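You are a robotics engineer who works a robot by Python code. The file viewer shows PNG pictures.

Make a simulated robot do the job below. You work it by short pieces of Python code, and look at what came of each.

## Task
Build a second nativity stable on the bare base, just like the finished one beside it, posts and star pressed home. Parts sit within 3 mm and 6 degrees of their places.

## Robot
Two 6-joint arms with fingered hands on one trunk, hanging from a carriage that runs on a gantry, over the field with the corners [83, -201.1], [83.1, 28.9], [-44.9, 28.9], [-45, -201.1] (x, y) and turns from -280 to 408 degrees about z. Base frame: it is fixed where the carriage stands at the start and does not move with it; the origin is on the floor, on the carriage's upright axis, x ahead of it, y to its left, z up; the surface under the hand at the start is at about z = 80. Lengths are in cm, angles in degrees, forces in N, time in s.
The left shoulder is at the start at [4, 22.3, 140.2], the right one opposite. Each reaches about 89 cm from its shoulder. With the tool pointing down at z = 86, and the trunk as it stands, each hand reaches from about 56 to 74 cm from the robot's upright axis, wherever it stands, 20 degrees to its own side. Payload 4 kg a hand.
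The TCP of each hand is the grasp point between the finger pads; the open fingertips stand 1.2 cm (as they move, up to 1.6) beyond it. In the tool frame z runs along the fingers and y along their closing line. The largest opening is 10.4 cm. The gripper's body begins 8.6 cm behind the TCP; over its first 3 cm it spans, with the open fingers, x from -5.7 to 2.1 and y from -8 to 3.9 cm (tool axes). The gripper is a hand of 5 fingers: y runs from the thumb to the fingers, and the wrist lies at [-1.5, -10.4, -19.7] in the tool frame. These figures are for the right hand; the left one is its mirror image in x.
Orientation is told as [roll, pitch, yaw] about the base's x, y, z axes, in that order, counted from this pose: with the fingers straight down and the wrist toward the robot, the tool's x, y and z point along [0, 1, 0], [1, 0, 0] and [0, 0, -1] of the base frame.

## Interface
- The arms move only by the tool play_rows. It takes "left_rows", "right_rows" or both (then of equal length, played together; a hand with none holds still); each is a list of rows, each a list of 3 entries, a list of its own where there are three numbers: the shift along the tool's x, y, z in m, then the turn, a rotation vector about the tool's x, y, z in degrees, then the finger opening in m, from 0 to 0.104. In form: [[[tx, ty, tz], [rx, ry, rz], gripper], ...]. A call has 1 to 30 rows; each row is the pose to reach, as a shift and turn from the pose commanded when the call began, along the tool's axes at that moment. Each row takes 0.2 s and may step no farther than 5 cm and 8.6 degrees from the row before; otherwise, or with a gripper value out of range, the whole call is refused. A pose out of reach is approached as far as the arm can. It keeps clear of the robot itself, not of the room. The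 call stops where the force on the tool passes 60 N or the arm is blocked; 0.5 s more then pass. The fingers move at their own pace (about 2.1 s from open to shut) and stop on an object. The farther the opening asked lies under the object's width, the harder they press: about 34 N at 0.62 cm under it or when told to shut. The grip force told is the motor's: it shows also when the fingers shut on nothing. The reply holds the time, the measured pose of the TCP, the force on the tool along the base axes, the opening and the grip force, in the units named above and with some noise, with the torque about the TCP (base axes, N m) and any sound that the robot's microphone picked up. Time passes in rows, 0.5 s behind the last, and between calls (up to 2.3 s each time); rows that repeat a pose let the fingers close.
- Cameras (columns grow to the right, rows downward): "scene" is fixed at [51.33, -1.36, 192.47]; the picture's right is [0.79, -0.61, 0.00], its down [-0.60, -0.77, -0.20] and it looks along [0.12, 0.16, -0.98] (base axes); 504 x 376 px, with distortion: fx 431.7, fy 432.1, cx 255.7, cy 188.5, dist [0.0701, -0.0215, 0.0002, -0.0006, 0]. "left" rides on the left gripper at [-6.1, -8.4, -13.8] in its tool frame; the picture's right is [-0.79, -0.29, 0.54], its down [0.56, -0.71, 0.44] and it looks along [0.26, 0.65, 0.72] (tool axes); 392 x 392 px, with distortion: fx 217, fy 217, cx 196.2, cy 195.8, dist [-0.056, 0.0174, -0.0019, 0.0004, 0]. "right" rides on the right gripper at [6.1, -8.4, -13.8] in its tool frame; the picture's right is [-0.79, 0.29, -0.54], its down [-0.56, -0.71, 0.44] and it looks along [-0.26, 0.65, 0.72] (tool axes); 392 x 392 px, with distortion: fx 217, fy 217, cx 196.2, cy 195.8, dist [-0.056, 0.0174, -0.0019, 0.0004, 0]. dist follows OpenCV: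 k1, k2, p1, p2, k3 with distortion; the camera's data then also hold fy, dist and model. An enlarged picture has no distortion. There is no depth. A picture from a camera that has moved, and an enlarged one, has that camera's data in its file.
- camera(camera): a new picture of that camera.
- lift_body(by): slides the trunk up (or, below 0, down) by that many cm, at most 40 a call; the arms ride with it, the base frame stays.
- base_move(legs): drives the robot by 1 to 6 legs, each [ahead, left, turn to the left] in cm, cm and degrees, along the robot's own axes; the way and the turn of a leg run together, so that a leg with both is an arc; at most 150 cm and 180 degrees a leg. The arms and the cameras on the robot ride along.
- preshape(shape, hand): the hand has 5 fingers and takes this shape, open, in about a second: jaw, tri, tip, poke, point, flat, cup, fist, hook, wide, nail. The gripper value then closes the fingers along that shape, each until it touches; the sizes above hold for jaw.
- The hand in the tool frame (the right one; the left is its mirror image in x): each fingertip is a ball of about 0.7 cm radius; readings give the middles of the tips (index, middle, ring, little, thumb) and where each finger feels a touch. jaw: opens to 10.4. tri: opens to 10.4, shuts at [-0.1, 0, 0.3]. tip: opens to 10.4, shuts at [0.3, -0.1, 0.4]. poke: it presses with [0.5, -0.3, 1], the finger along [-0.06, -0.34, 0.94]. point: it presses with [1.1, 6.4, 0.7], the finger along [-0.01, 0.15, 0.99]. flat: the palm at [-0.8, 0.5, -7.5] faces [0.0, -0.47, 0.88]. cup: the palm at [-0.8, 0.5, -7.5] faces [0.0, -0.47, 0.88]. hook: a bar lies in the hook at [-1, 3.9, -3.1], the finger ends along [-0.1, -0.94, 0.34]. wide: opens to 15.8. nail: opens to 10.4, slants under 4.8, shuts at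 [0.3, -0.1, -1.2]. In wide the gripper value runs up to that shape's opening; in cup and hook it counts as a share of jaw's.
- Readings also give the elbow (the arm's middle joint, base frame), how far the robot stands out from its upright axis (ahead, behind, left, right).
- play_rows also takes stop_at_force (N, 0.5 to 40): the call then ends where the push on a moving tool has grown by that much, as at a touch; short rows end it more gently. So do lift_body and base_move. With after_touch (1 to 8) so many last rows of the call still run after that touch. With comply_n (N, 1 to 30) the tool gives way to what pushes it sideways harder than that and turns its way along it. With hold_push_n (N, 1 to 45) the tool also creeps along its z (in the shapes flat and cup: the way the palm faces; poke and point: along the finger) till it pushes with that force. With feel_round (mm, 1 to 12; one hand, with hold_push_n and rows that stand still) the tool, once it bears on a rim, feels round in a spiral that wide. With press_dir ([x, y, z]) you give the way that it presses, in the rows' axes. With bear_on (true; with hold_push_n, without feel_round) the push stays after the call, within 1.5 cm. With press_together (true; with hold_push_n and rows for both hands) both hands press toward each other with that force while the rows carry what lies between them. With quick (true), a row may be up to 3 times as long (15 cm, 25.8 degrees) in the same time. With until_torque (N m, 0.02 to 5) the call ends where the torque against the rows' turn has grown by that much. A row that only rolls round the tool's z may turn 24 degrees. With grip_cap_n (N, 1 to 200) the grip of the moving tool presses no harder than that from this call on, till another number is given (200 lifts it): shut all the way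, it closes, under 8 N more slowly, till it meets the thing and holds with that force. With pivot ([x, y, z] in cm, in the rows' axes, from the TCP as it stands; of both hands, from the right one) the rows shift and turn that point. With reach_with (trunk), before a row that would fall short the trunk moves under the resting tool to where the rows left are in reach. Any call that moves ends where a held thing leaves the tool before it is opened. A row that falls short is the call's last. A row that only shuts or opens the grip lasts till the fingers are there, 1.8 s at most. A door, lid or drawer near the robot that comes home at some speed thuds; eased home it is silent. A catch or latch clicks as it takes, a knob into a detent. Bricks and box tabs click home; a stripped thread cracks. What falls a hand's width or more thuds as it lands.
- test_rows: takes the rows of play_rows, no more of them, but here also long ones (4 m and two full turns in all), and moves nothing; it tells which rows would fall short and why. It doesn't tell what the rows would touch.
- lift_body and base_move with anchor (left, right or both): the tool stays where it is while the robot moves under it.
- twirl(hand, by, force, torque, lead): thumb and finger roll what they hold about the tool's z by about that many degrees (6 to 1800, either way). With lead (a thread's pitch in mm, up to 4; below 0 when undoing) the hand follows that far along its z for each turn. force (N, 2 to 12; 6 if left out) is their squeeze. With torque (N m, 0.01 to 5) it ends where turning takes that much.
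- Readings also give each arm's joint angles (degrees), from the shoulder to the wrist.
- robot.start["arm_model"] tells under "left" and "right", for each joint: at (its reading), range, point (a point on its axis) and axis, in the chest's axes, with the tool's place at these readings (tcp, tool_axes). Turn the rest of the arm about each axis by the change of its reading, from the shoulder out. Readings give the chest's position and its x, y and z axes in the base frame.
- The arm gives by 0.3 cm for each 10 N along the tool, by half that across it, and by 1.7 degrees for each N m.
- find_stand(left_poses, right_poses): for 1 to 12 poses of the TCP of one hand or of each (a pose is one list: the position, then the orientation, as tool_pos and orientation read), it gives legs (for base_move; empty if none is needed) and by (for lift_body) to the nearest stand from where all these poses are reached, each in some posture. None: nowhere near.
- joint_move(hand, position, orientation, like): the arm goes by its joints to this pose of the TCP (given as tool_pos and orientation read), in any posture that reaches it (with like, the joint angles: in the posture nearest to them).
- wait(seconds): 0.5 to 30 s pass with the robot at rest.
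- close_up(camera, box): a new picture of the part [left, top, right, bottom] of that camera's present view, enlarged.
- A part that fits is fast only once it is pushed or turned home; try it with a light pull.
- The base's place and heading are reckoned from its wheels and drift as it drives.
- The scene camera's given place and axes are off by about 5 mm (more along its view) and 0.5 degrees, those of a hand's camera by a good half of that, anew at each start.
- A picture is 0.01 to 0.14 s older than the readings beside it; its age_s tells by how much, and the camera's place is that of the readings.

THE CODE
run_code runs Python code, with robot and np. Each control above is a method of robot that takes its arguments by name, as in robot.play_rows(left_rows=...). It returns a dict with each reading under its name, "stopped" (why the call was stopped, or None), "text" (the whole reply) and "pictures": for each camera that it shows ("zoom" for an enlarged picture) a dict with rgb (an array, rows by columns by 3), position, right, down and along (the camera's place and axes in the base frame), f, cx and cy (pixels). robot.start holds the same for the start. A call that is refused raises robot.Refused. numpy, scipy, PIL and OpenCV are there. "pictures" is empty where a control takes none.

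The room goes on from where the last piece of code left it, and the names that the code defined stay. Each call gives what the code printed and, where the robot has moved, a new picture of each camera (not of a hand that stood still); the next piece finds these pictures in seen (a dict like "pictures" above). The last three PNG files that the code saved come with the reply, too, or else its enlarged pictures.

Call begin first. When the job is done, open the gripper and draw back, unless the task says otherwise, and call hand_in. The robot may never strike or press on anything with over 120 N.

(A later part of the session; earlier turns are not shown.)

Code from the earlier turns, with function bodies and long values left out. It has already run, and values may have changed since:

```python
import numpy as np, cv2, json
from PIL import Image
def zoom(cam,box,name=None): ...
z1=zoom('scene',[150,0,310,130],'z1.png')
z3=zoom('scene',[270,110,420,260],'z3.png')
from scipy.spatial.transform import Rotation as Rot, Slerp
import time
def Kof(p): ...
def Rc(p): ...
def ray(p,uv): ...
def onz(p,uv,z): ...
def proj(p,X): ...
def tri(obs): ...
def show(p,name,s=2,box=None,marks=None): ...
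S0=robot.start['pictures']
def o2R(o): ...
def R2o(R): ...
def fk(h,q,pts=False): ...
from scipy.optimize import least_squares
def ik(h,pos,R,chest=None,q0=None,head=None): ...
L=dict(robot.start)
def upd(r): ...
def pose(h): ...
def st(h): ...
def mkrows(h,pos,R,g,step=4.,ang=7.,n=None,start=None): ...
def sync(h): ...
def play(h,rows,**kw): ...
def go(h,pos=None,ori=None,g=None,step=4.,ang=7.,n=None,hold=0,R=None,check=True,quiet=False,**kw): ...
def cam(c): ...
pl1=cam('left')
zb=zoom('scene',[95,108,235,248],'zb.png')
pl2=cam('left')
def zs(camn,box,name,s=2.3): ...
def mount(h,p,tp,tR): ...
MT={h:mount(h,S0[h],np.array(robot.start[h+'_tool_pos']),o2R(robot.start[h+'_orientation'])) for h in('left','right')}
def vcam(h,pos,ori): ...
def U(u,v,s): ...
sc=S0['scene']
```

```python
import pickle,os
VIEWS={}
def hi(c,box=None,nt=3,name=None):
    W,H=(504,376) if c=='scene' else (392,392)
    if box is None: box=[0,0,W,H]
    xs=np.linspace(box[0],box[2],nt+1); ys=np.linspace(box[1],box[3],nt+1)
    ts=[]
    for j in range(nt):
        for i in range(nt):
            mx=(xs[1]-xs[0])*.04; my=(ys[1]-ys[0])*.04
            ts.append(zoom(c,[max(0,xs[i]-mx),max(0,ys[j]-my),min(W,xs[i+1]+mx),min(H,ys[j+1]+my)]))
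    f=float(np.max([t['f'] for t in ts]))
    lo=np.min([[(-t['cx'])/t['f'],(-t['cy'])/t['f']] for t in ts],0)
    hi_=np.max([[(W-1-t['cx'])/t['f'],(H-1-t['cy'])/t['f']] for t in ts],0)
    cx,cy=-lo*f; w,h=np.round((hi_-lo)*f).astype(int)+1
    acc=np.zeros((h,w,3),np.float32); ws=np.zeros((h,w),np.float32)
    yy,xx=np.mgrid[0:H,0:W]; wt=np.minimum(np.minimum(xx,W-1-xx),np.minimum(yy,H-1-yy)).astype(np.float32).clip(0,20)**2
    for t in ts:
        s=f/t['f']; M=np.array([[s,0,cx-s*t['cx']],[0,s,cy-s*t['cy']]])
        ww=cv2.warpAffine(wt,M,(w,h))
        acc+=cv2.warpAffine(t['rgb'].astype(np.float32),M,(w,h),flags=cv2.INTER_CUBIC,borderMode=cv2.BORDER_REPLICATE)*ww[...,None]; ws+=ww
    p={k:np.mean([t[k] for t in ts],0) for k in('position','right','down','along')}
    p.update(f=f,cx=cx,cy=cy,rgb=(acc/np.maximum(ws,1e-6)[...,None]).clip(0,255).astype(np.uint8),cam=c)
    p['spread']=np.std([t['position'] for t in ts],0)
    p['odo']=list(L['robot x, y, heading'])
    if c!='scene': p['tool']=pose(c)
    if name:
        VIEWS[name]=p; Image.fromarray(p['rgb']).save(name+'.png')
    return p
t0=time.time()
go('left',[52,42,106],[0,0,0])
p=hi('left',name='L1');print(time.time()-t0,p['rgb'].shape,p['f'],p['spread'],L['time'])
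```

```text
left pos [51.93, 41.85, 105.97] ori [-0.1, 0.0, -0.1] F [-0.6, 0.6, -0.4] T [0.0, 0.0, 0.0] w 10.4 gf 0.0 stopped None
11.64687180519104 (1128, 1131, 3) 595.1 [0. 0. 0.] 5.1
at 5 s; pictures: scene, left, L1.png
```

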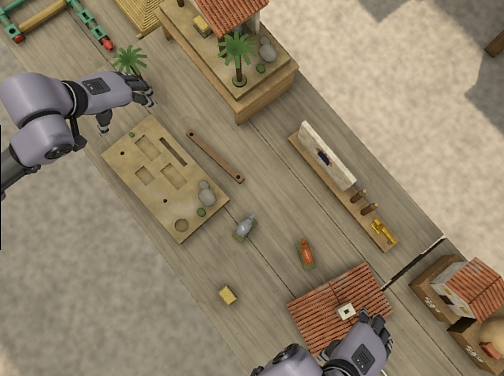

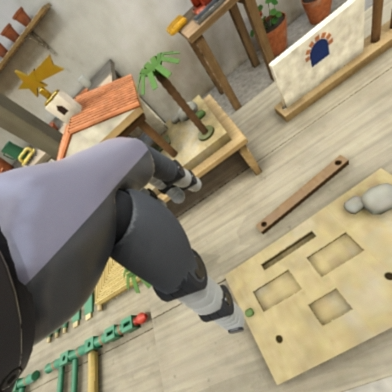

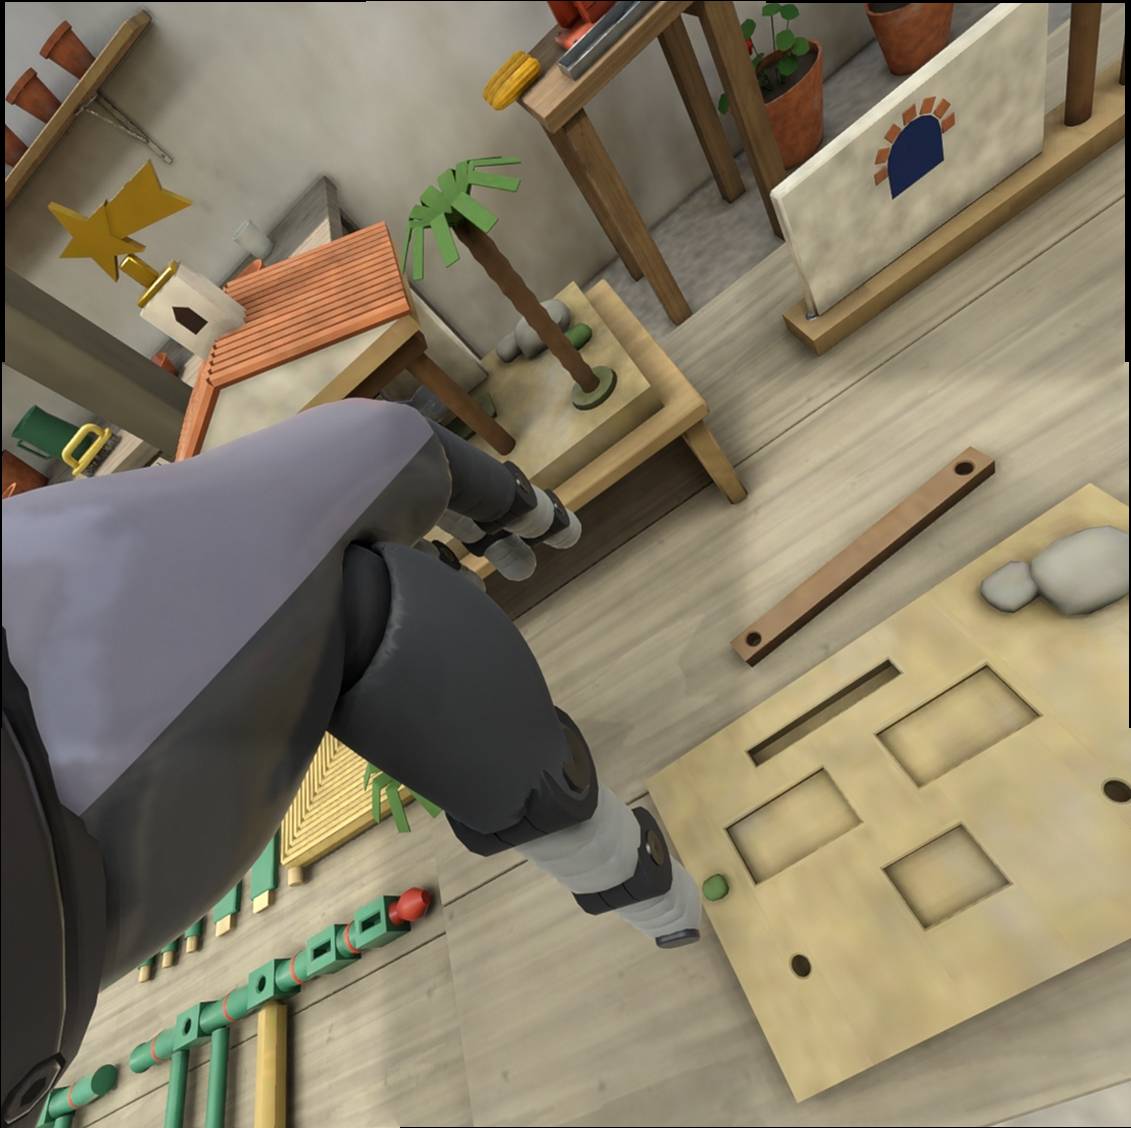

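```python
for nm,pos,ori in [('L2',[50,46,104],[0,0,-30]),('L3',[47,42,102],[0,10,25]),('L4',[56,34,100],[0,15,0]),('L5',[58,22,104],[0,0,10])]:
    print(ik('left',pos,o2R(ori)))
    r=go('left',pos,ori,hold=2)
    if r is None: continue
    hi('left',name=nm)
```

```text
(array([  8.01,  50.39,   0.  , 101.13,  65.48, -70.38, -21.71]), 1.679038698547814e-14, 42.86614555352976)
left pos [49.85, 45.93, 104.12] ori [0.0, -0.1, -30.2] F [-0.1, -1.0, 0.3] T [-0.03, -0.01, -0.02] w 10.4 gf 0.1 stopped None
(array([  7.7 ,  27.56,   0.  , 111.22,  15.33, -93.69,  31.68]), 1.0093977297827462e-12, 21.31422326905853)
left pos [46.97, 41.88, 102.17] ori [0.1, 9.9, 25.1] F [0.0, 0.4, 0.1] T [-0.03, 0.01, 0.01] w 10.4 gf 0.0 stopped None
(array([ 26.48,  10.41,   0.  ,  88.74,  10.39, -93.24,  -0.23]), 6.552143078516866e-14, 21.759134707509062)
left pos [55.95, 33.79, 100.03] ori [0.1, 15.3, -0.1] F [0.6, -2.0, 0.0] T [0.03, -0.02, 0.0] w 10.4 gf 0.0 stopped None
(array([ 22.57, -12.03,   0.  ,  97.74, -17.77, -83.42,   7.08]), 2.4064135954299957e-14, 10.966532405448968)
left pos [57.7, 22.05, 104.05] ori [0.1, -0.2, 9.9] F [0.0, 0.6, 0.3] T [0.01, 0.0, -0.05] w 10.4 gf 0.1 stopped None
at 12 s; pictures: scene, left, L3.png, L4.png, L5.png
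```

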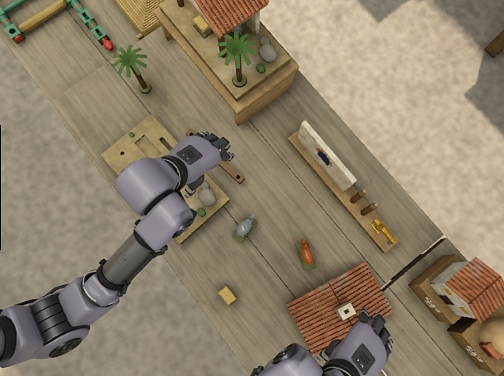

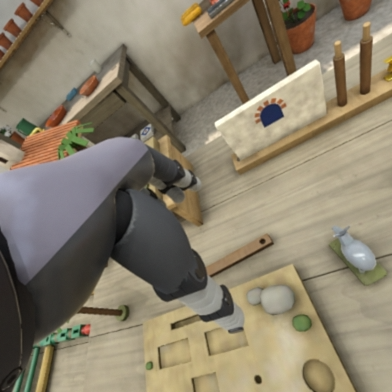

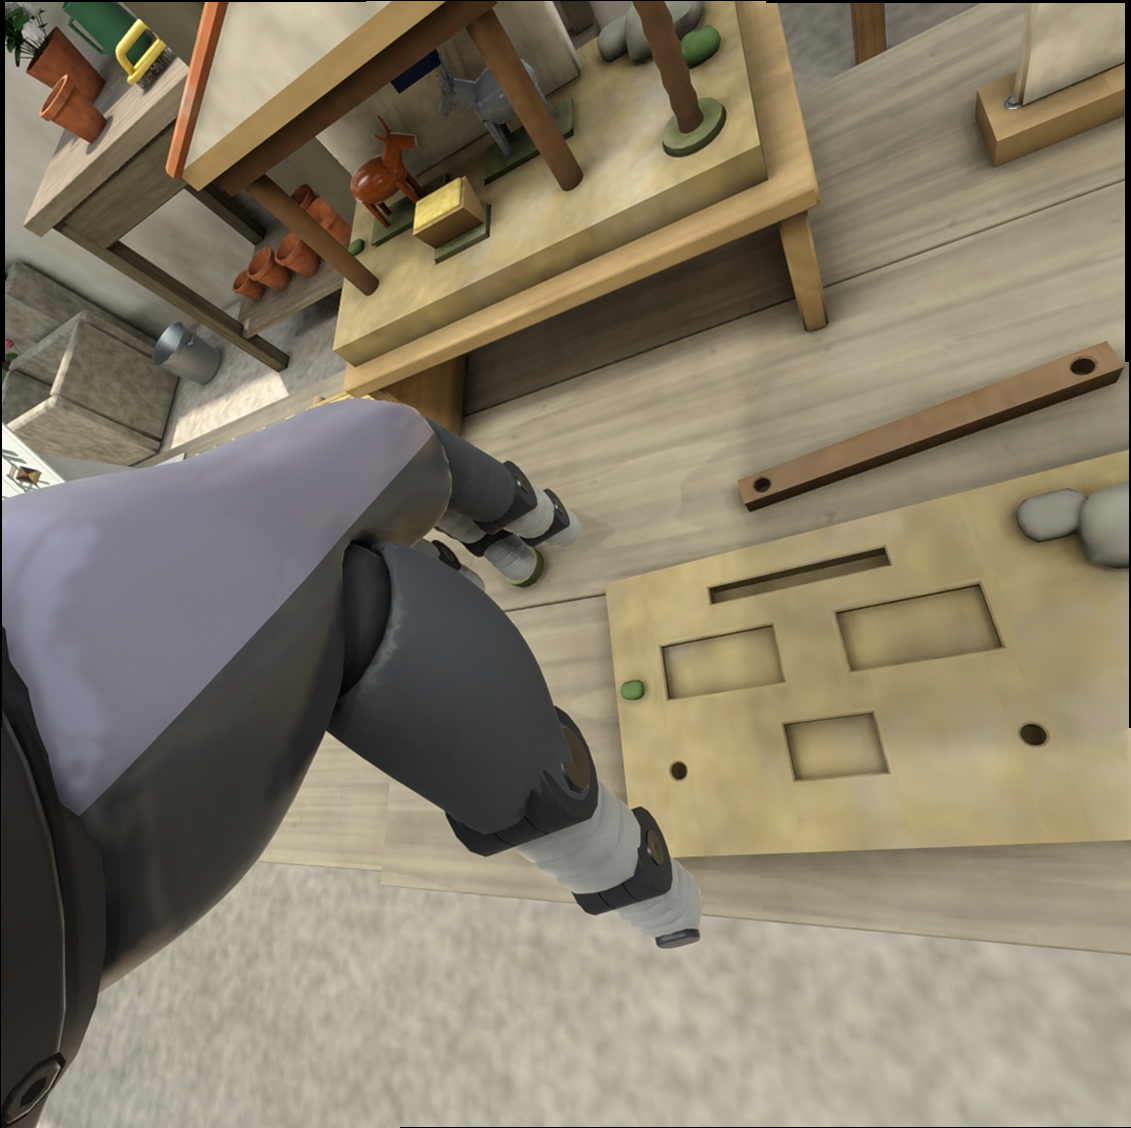

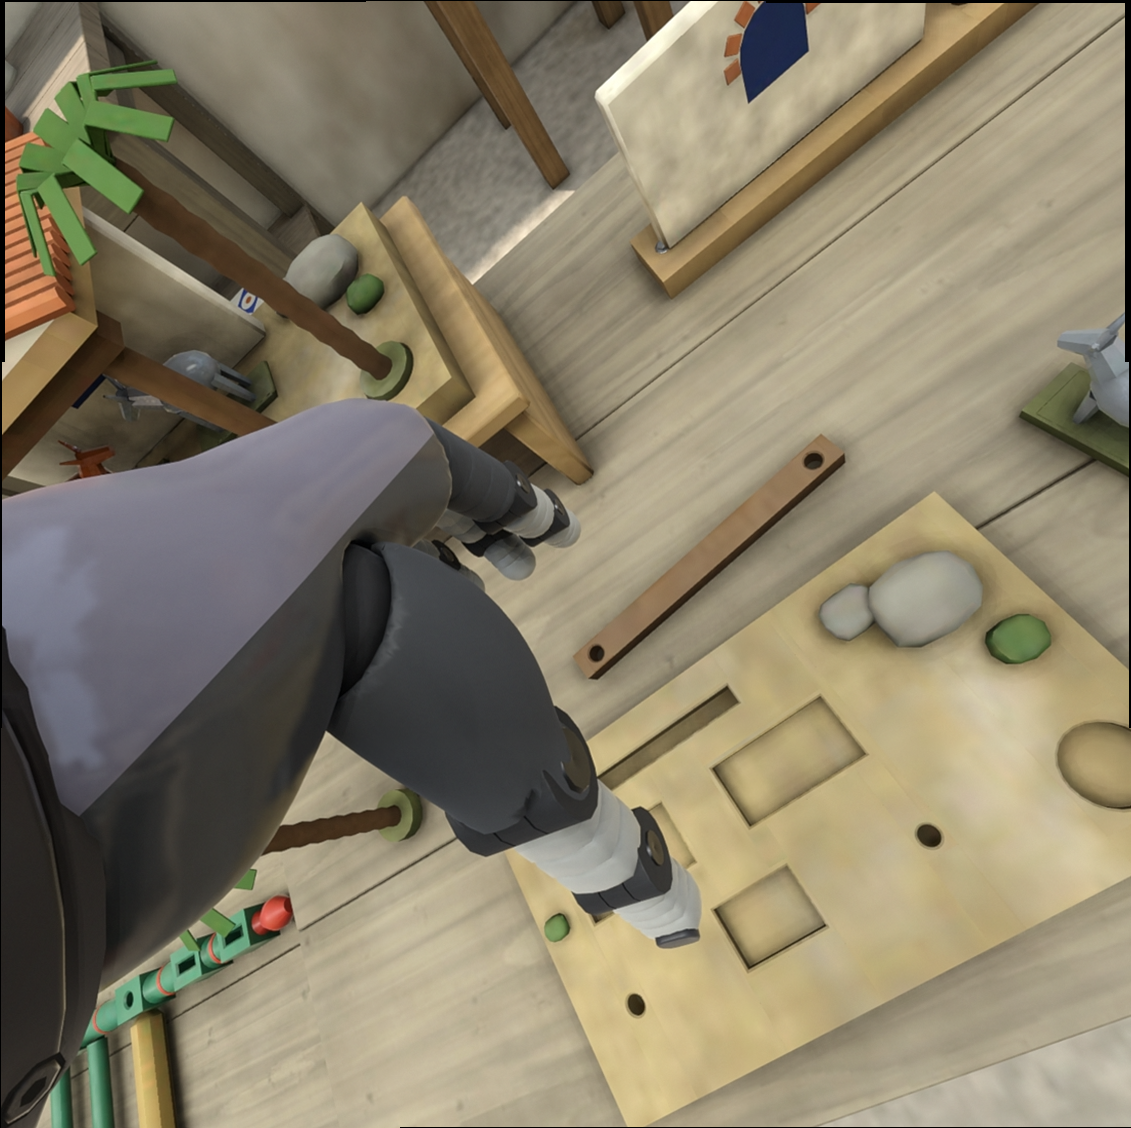

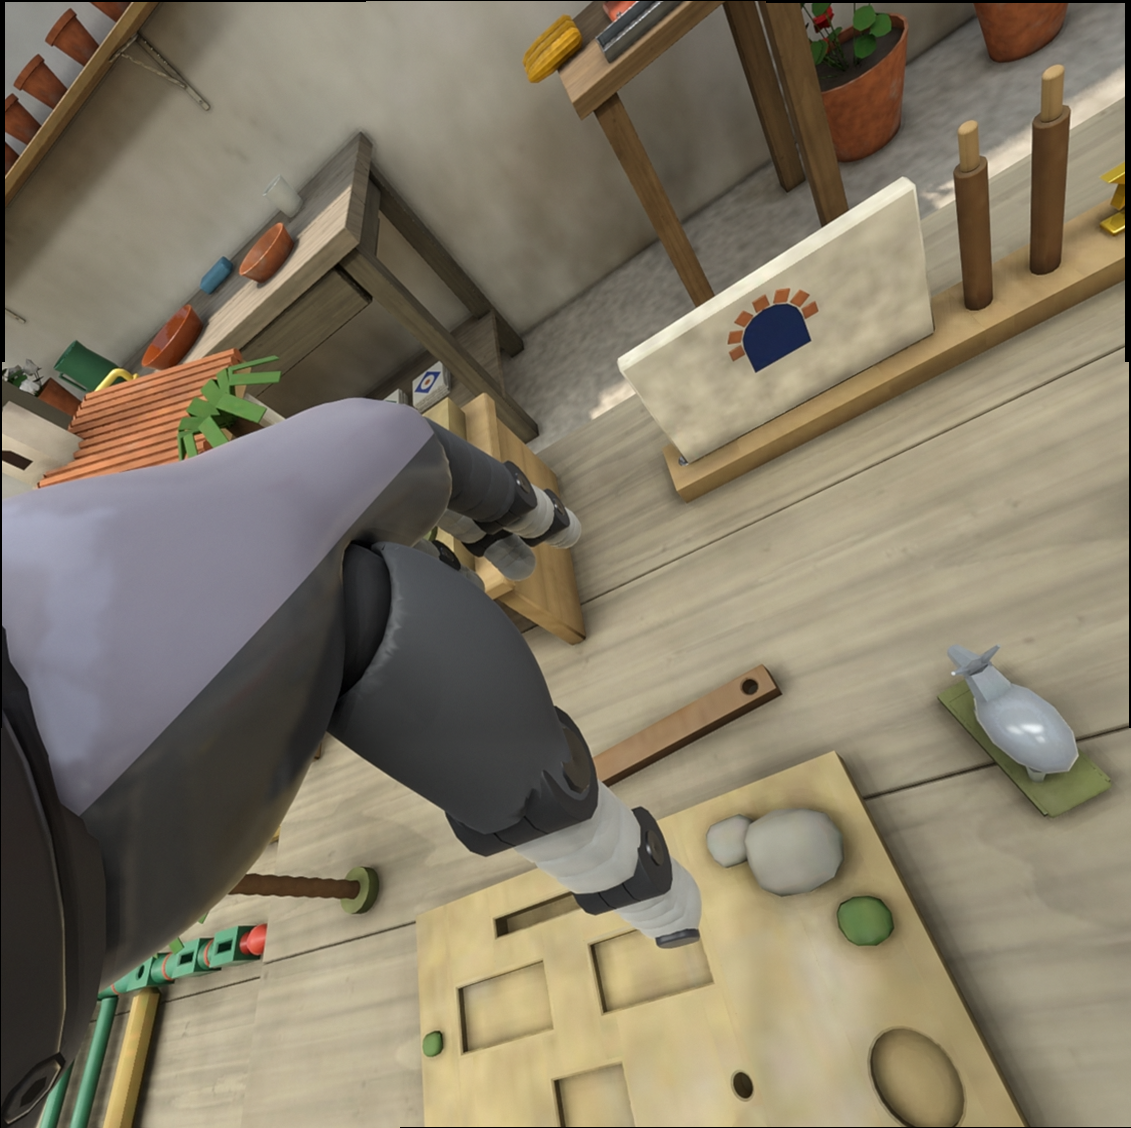

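View /workdir/runs/start0/L2.png

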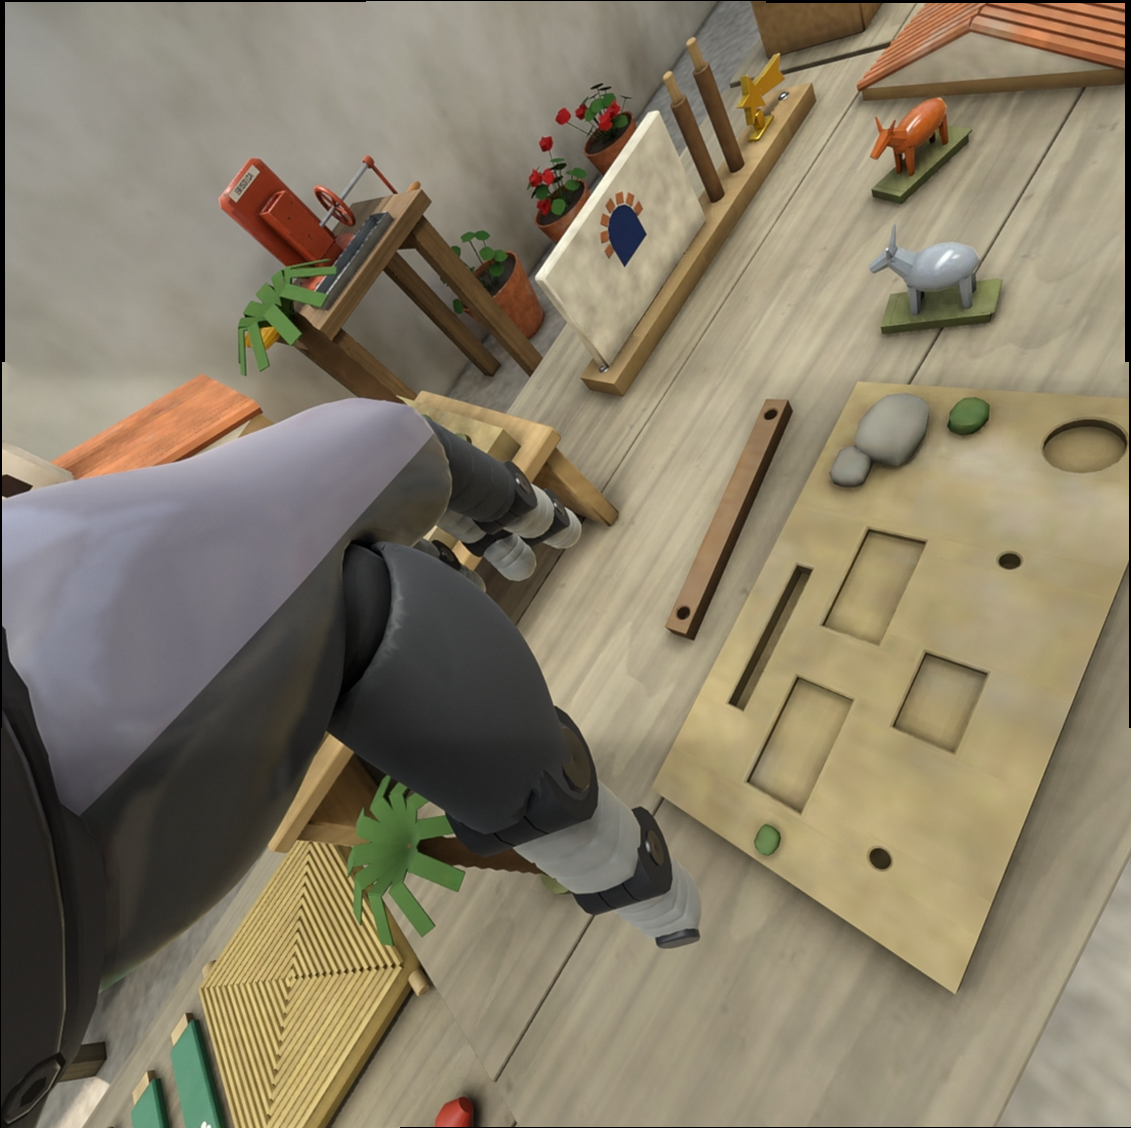

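```python
for nm,pos,ori in [('L6',[64,27,106],[0,-30,75])]:
    print(ik('left',pos,o2R(ori)))
    r=go('left',pos,ori,hold=2)
    if r is None: continue
    hi('left',name=nm)
    p=VIEWS[nm]; c=proj(seen['left'] if False else cam('left'),[[82,48,104]])[0]; print(c)
    m5=hi('left',[max(0,c[0]-70),max(0,c[1]-70),c[0]+70,c[1]+70],2,name='M5')
```

```text
(array([ 38.19, -15.85,   0.  ,  48.79, -79.48, -85.  ,  89.94]), 4.7689398109786436e-11, 7.146597954923848)
NOT MOVED: left hand would fall short: row 1, 2, 3, 4, 5, 6, 7, 8, 9, 10, 11, 12, 13 (row 1: the arm would meet the robot's body; short by 0.5 cm and 4.0 degrees; another posture of the arm reaches the last pose; with reach_with the robot looks for a place from which the rows are in reach)
left fingertips at the last pose, as now bent (base frame): [[66.4, 31.6, 108.7], [64.4, 32.3, 108.7], [62.3, 32.7, 109.0], [59.6, 32.1, 110.4], [62.7, 22.1, 102.9]]
at 12 s; pictures: scene
```

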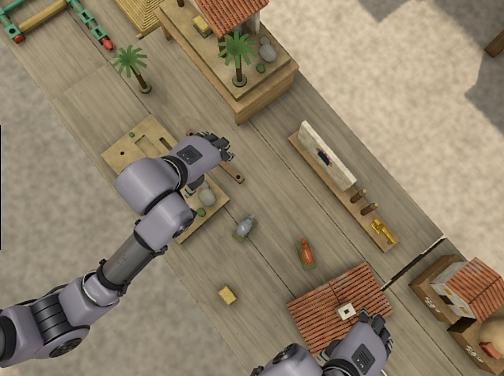

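```python
go('left',[50,46,106],[0,0,0])
for nm,pos,ori in [('R1',[58.9,-19.8,104.6],[0,0,0]),('R2',[66,-18,104],[0,-10,-10]),('R3',[54,-24,104],[0,0,30]),('R4',[50,-24,103],[0,15,-15])]:
    print(ik('right',pos,o2R(ori)))
    r=go('right',pos,ori,hold=2)
    if r is None: continue
    hi('right',name=nm)
```

```text
left pos [49.86, 45.91, 105.91] ori [0.0, -0.2, -0.1] F [-0.8, -0.3, -0.7] T [-0.03, 0.01, -0.02] w 10.4 gf 0.0 stopped None
(array([ 24.39, -12.42,   0.  ,  97.13, -12.16, -84.35,  -1.53]), 3.2242327978902645e-13, 10.578179035778575)
right pos [58.91, -19.77, 104.59] ori [0.0, 0.0, 0.0] F [0.3, 1.1, 0.1] T [0.03, -0.01, 0.0] w 10.37 gf 0.0 stopped None
(array([ 28.41, -15.7 ,   0.  ,  81.79, -24.71, -64.49,  12.84]), 8.203049632730971e-13, 7.303005124251266)
NOT MOVED: right hand would fall short: row 2, 3, 4, 5 (row 2: the arm would meet the robot's body; short by 0.6 cm and 1.0 degrees; the last pose is in reach with the trunk moved by -10.0 cm; with reach_with the robot looks for a place from which the rows are in reach)
right fingertips at the last pose, as now bent (base frame): [[72.0, -17.9, 104.7], [71.7, -20.0, 104.6], [71.3, -22.1, 105.0], [70.2, -24.3, 106.7], [60.4, -17.0, 102.7]]
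(array([ 18.98,   4.83,   0.  , 108.45,  22.24, -93.58, -22.02]), 2.4023537719220415e-12, 21.417157547913177)
right pos [54.03, -23.96, 103.89] ori [-0.1, 0.1, 29.9] F [-0.9, -0.1, -0.5] T [0.04, 0.02, -0.02] w 10.37 gf 0.1 stopped None
(array([  19.61,   -8.49,    0.  ,  105.31,  -14.43, -103.15,   10.34]), 2.1923902764249263e-12, 11.85238774798971)
right pos [50.17, -23.81, 102.93] ori [-0.1, 14.9, -15.0] F [-0.5, -0.3, 0.2] T [0.03, 0.01, 0.02] w 10.37 gf 0.0 stopped None
at 18 s; pictures: scene, right, left, R1.png, R3.png, R4.png
```

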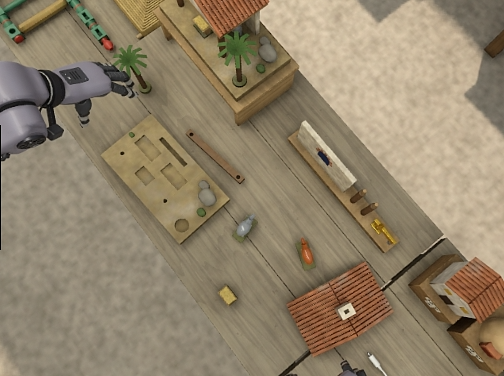

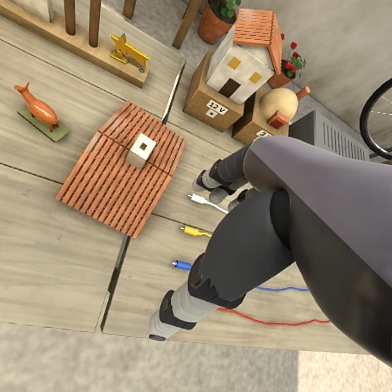

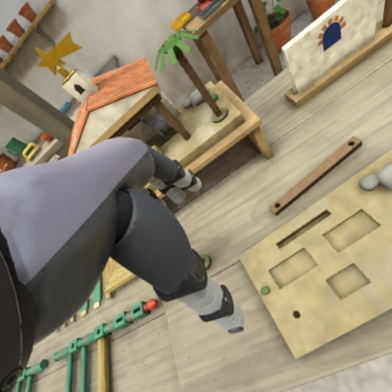

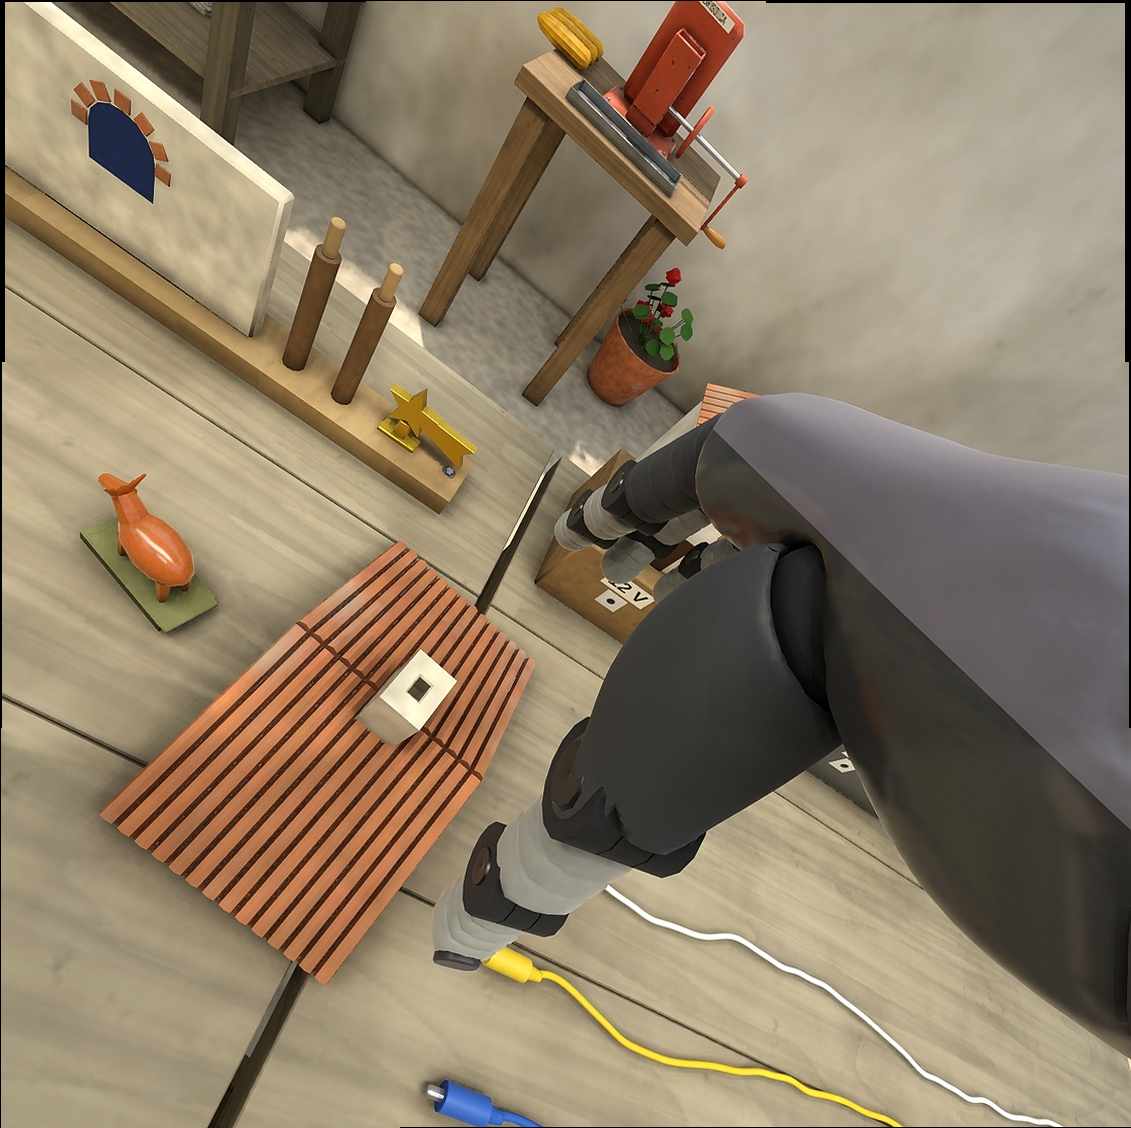

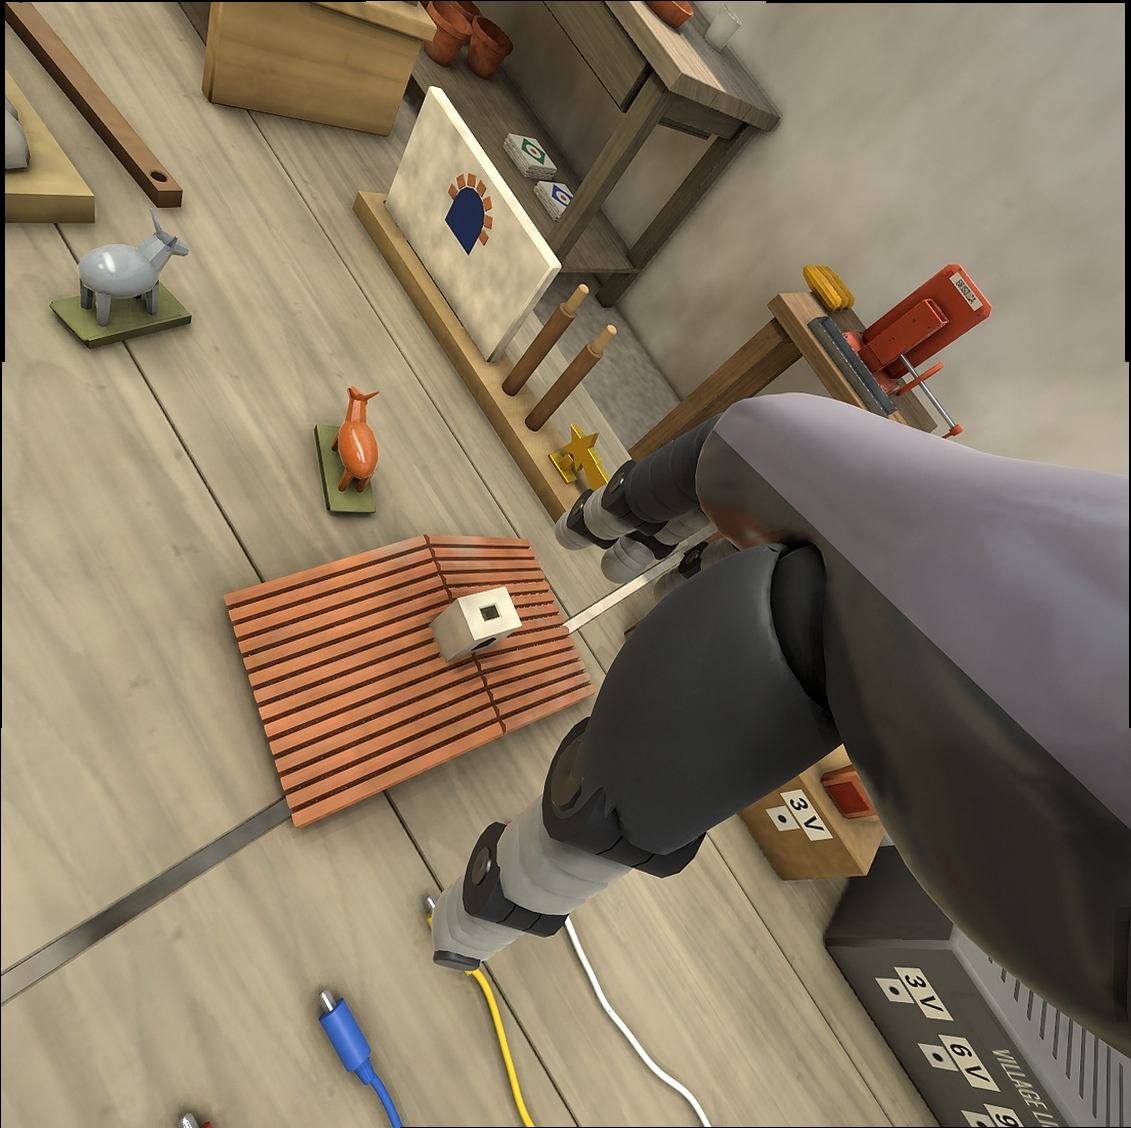

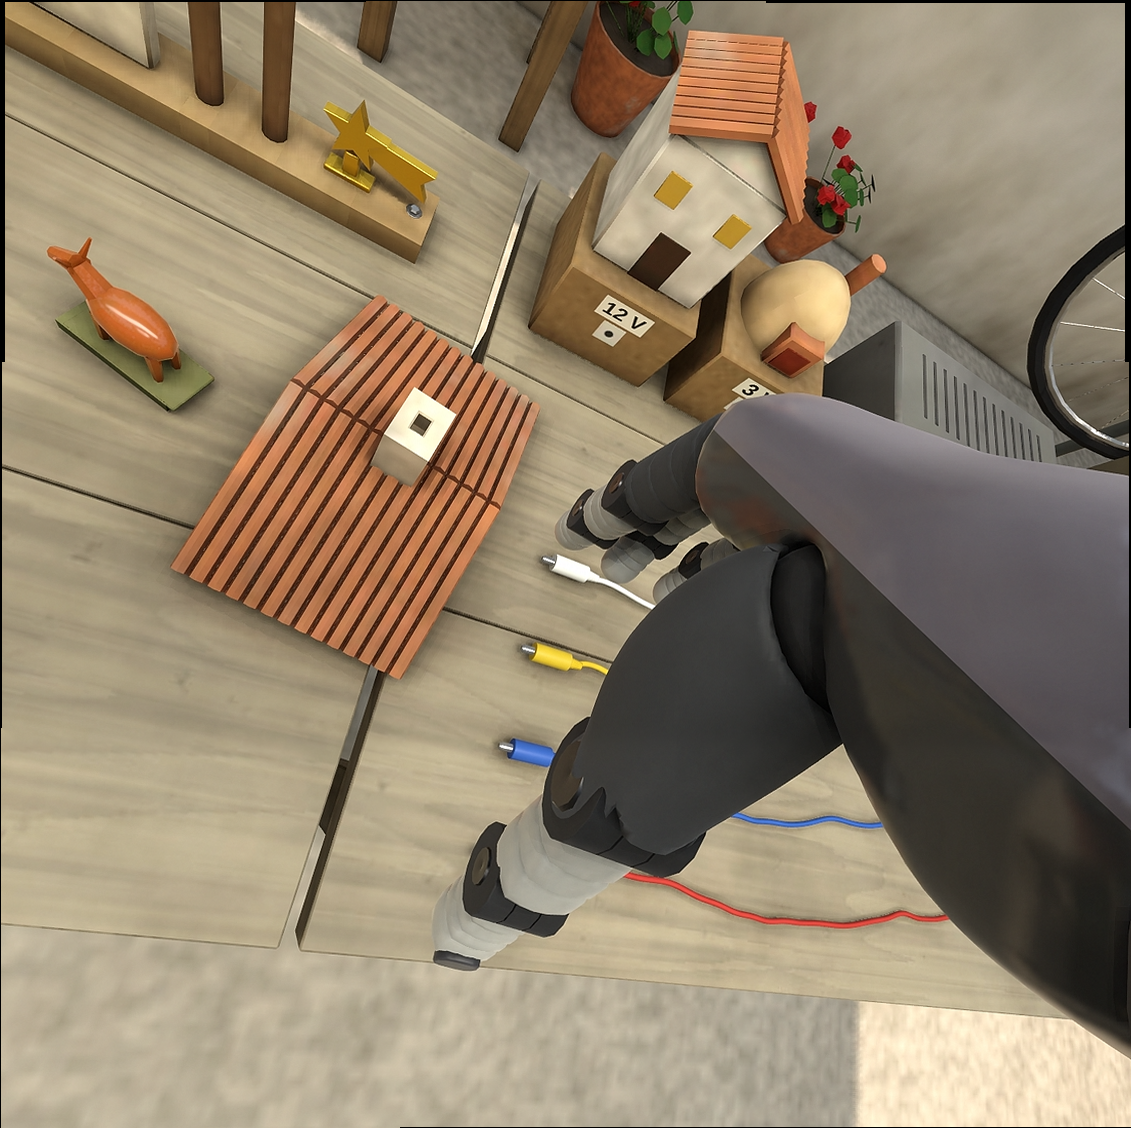

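```python
p=hi('scene',[90,40,430,376],4,name='S1');print(p['rgb'].shape,p['f'])
```

```text
(1473, 1641, 3) 1895.5
at 18 s; pictures: S1.png
```

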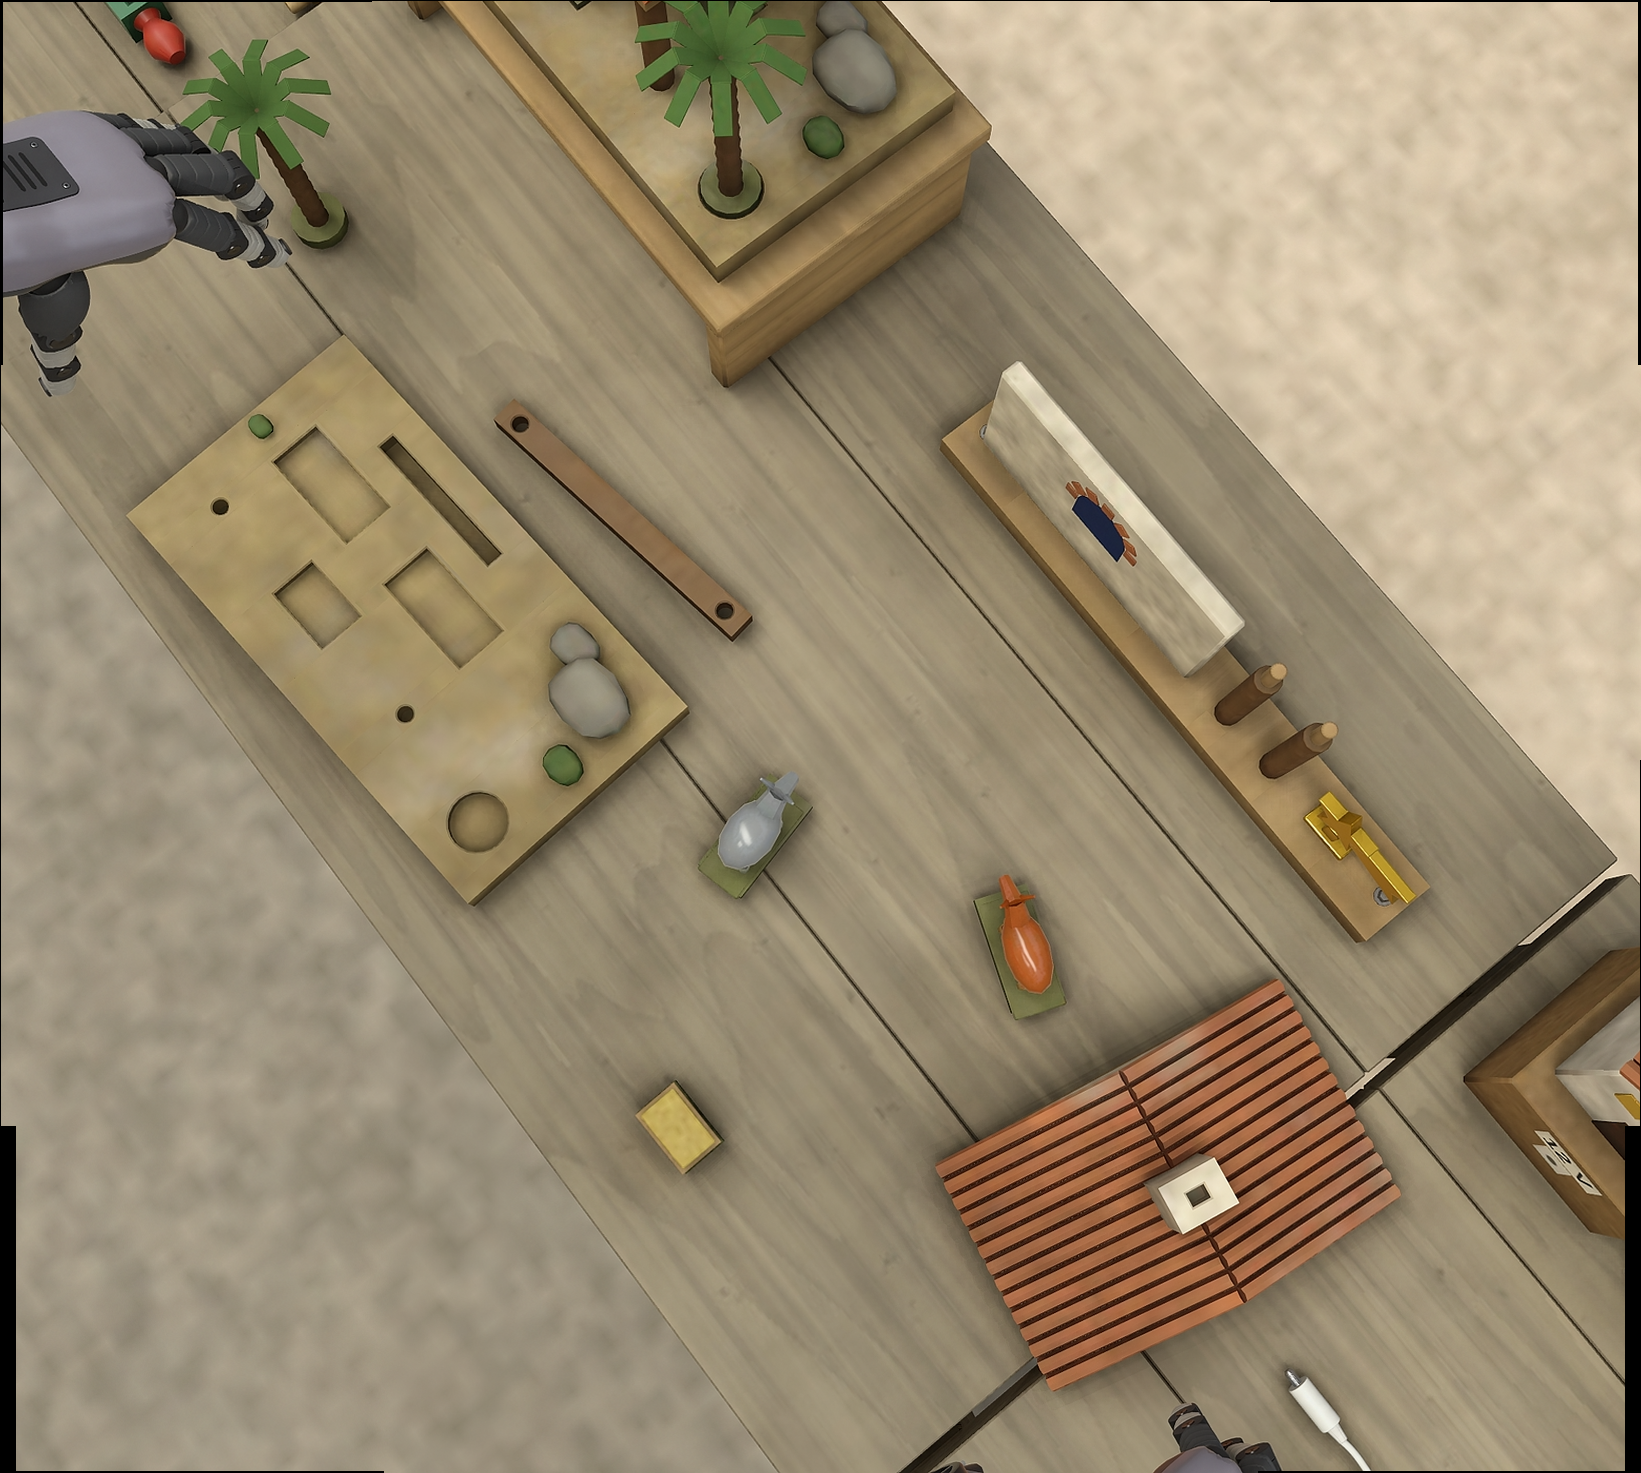

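```python
OBS={
'S1':dict(bBL=(343,335),bBR=(689,711),bFL=(127,516),bFR=(471,903),hL=(220,507),hR=(405,714),sBL=(394,436),sFL=(380,448),sBR=(502,553),sFR=(488,566),oBL=(316,427),oFL=(273,461),oBR=(389,507),oFR=(347,543),dBL=(427,548),dFL=(384,585),dBR=(503,630),dFR=(460,668),mBL=(313,562),mFL=(274,595),mBR=(361,615),mFR=(323,648),beL=(520,424),beR=(724,610),p1=(1279,671),p2=(1329,730),rA=(935,1166),rB=(1053,1391),rC=(1280,980),rD=(1401,1194),tA=(1158,1186),tB=(1183,1233),tC=(1214,1157),tD=(1239,1202),wwL=(1072,510),wwR=(1118,561),pr=(478,822)),
'L1':dict(bBL=(647,779),bBR=(1090,484),bFL=(799,1102),hL=(801,966),hR=(1117,790),sBL=(747,751),sFL=(757,767),sBR=(890,658),sFR=(902,673),oBL=(724,828),oFL=(757,884),oBR=(824,767),oFR=(862,820),dBL=(875,734),dFL=(920,787),dBR=(988,664),dFR=(1042,715),mBL=(882,872),mFL=(926,929),mBR=(962,823),mFR=(1013,883),beL=(754,639),beR=(964,468),wwL=(893,199),wwR=(943,159)),
'L2':dict(bBL=(654,790),bBR=(858,381),bFL=(955,993),hL=(880,858),hR=(1010,561),sBL=(728,703),sFL=(742,710),sBR=(798,565),sFR=(812,568),oBL=(747,781),oFL=(801,813),oBR=(798,676),oFR=(854,698),dBL=(822,626),dFL=(879,645),dBR=(868,528),dFR=(926,540),mBL=(892,726),mFL=(955,753),mBR=(926,651),mFR=(989,673),beL=(683,612),beR=(770,414),p1=(669,75),p2=(692,41),wwL=(626,266),wwR=(647,232),pr=(1085,445)),
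'L3':dict(bBL=(605,583),hL=(679,771),hR=(1033,734),sBL=(708,587),sFL=(711,604),sBR=(886,547),sFR=(891,565),oBL=(660,646),oFL=(667,700),oBR=(774,624),oFR=(786,683),dBL=(835,612),dFL=(851,671),dBR=(981,583),dFR=(1004,647),mBL=(783,723),mFL=(794,781),mBR=(874,712),mFR=(889,773),beL=(762,484),beR=(1083,366)),
'L4':dict(bBR=(934,492),hL=(636,1005),hR=(929,835),sBR=(728,685),sFR=(739,702),dBL=(711,768),dFL=(750,827),dBR=(821,695),dFR=(867,754),mBL=(712,909),mFL=(749,970),mBR=(787,864),mFR=(827,926),beL=(596,653),beR=(814,460),wwL=(749,102),wwR=(808,50)),
'L5':dict(bBL=(416,915),bBR=(834,751),hR=(742,1085),sBL=(494,919),sFL=(496,938),oBL=(458,988),oFL=(463,1053),oBR=(543,961),oFR=(553,1029),dBL=(589,945),dFL=(604,1013),dFR=(714,984),beR=(750,686),p1=(968,127),p2=(1053,71),wwL=(756,372),wwR=(811,340)),
'R1':dict(p1=(338,222),p2=(395,269),wwL=(90,156),wwR=(154,203),rA=(100,816),rB=(326,984),rC=(399,541),rD=(535,661),tA=(379,696),tB=(417,730),tC=(420,650),tD=(457,681)),
'R3':dict(p1=(583,289),p2=(611,329),wwL=(445,221),wwR=(469,254),beR=(159,177),bBR=(94,196),rA=(224,596),rB=(297,827),rC=(528,540),tA=(459,599),tB=(474,644),tC=(505,587),tD=(521,625)),
'R4':dict(rA=(171,568),rB=(399,679),rC=(380,296),rD=(540,405),tA=(384,433),tB=(427,460),tC=(416,388),tD=(456,412)),
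}
CAL={c:np.zeros(6) for c in('left','right','scene')}
def corr(p,cal=None,extra=None):
    c=p['cam']; x=CAL[c] if cal is None else cal[c]
    if extra is not None: x=x+extra
    R=Rc(p); q=dict(p)
    q['position']=np.array(p['position'])+R@x[:3]
    Rn=R@Rot.from_rotvec(np.radians(x[3:])).as_matrix()
    q['right'],q['down'],q['along']=Rn.T
    return q
def pin(p,X):
    Xc=(np.atleast_2d(X)-p['position'])@np.array([p['right'],p['down'],p['along']]).T
    return Xc[:,:2]/Xc[:,2:]*p['f']+np.array([p['cx'],p['cy']])
def bundle(OBS,sp=.04,sa=.08):
    vs=list(OBS); names=sorted({k for v in OBS.values() for k in v if sum(k in w for w in OBS.values())>1})
    X0=np.array([tri([(corr(VIEWS[v]),OBS[v][n]) for v in vs if n in OBS[v]])[0] for n in names])
    cs=['left','right','scene']
    x0=np.r_[np.concatenate([CAL[c] for c in cs]),np.zeros(6*len(vs)),X0.ravel()]
    idx={v:[names.index(n) for n in OBS[v] if n in names] for v in vs}
    uv={v:np.array([OBS[v][n] for n in OBS[v] if n in names],float) for v in vs}
    def f(x,det=False):
        cal={c:x[6*i:6*i+6] for i,c in enumerate(cs)}
        E=x[18:18+6*len(vs)].reshape(-1,6); X=x[18+6*len(vs):].reshape(-1,3)
        res=[];D={}
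        for i,v in enumerate(vs):
            e=pin(corr(VIEWS[v],cal,E[i]),X[idx[v]])-uv[v]; res.append(e.ravel()/0.8);D[v]=e
        for c in cs:
            s=np.array([.5,.5,1,.5,.5,.5]) if c=='scene' else np.array([.3,.3,.3,.3,.3,.3])
            res.append(cal[c]/s)
        res.append((E/np.array([sp]*3+[sa]*3)).ravel())
        return (cal,E,X,D) if det else np.concatenate(res)
    s=least_squares(f,x0,loss='soft_l1',f_scale=2.)
    cal,E,X,D=f(s.x,True)
    cov=np.linalg.inv(s.jac.T@s.jac); sd=np.sqrt(np.diag(cov))
    for i,c in enumerate(cs): print(c,cal[c],'sd',sd[6*i:6*i+6])
    for i,v in enumerate(vs): print(v,'rms',round(float(np.sqrt((D[v]**2).mean())),2),'max',round(float(np.abs(D[v]).max()),1),E[i])
    return cal,{v:E[i] for i,v in enumerate(vs)},dict(zip(names,X))
cal,EX,P=bundle(OBS)
for k,v in P.items(): print(k,v)
```

```text
left [-0.18 -0.06 -0.24 -0.11  0.12 -0.11] sd [0.12 0.11 0.15 0.13 0.14 0.12]
right [-0.17 -0.11  0.38  0.03  0.32 -0.03] sd [0.15 0.14 0.15 0.16 0.15 0.12]
scene [ 0.16 -0.41  0.99  0.3   0.28  0.55] sd [0.32 0.32 0.28 0.18 0.18 0.13]
S1 rms 0.78 max 4.4 [ 0.   -0.    0.    0.01  0.01  0.01]
L1 rms 0.87 max 3.7 [0.   0.02 0.02 0.01 0.   0.08]
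L2 rms 0.64 max 2.1 [-0.   -0.01 -0.01 -0.09 -0.04 -0.14]
L3 rms 0.57 max 1.7 [ 0.   -0.01 -0.01  0.    0.04 -0.06]
L4 rms 0.32 max 0.9 [-0.    0.01 -0.01  0.01  0.01  0.05]
L5 rms 0.45 max 1.2 [-0.   -0.01  0.    0.05 -0.01  0.04]
R1 rms 0.58 max 1.5 [-0.01  0.   -0.   -0.03 -0.    0.01]
R3 rms 0.68 max 1.8 [-0.01 -0.   -0.01 -0.02 -0.01  0.02]
R4 rms 0.76 max 1.8 [ 0.01  0.    0.02  0.05  0.03 -0.03]
bBL [57.08 50.24 81.98]
bBR [59.41 18.88 82.08]
bFL [40.16 48.95 82.04]
beL [62.16 39.22 81.42]
beR [64.79 22.25 81.34]
dBL [53.09 36.23 81.94]
dBR [53.61 29.27 82.01]
dFL [49.77 35.92 81.95]
dFR [50.26 29.02 82.09]
hL [44.87 45.91 82.1 ]
hR [46.18 28.81 82.04]
mBL [47.22 39.79 81.96]
mBR [47.57 35.22 82.02]
mFL [44.27 39.53 81.98]
mFR [44.61 35.01 82.01]
oBL [52.32 46.55 81.98]
oBR [52.8  39.63 82.  ]
oFL [49.   46.3  81.98]
oFR [49.49 39.34 82.12]
p1 [84.05 -1.05 94.21]
p2 [84.02 -5.02 94.24]
pr [45.72 21.04 82.04]
rA [ 54.28 -10.46  81.39]
rB [ 51.81 -23.71  81.48]
rC [ 76.39 -14.73  81.36]
rD [ 73.83 -27.77  81.65]
sBL [55.66 43.17 82.  ]
sBR [56.38 33.1  81.97]
sFL [54.56 43.08 82.05]
sFR [55.3  33.04 82.08]
tA [ 62.67 -17.85  88.98]
tB [ 62.2  -20.43  88.75]
tC [ 65.9  -18.52  89.06]
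tD [ 65.41 -21.    89.21]
wwL [83.35 13.36 87.17]
wwR [83.44  9.43 87.17]
at 18 s; pictures: none, as the robot has not moved
```

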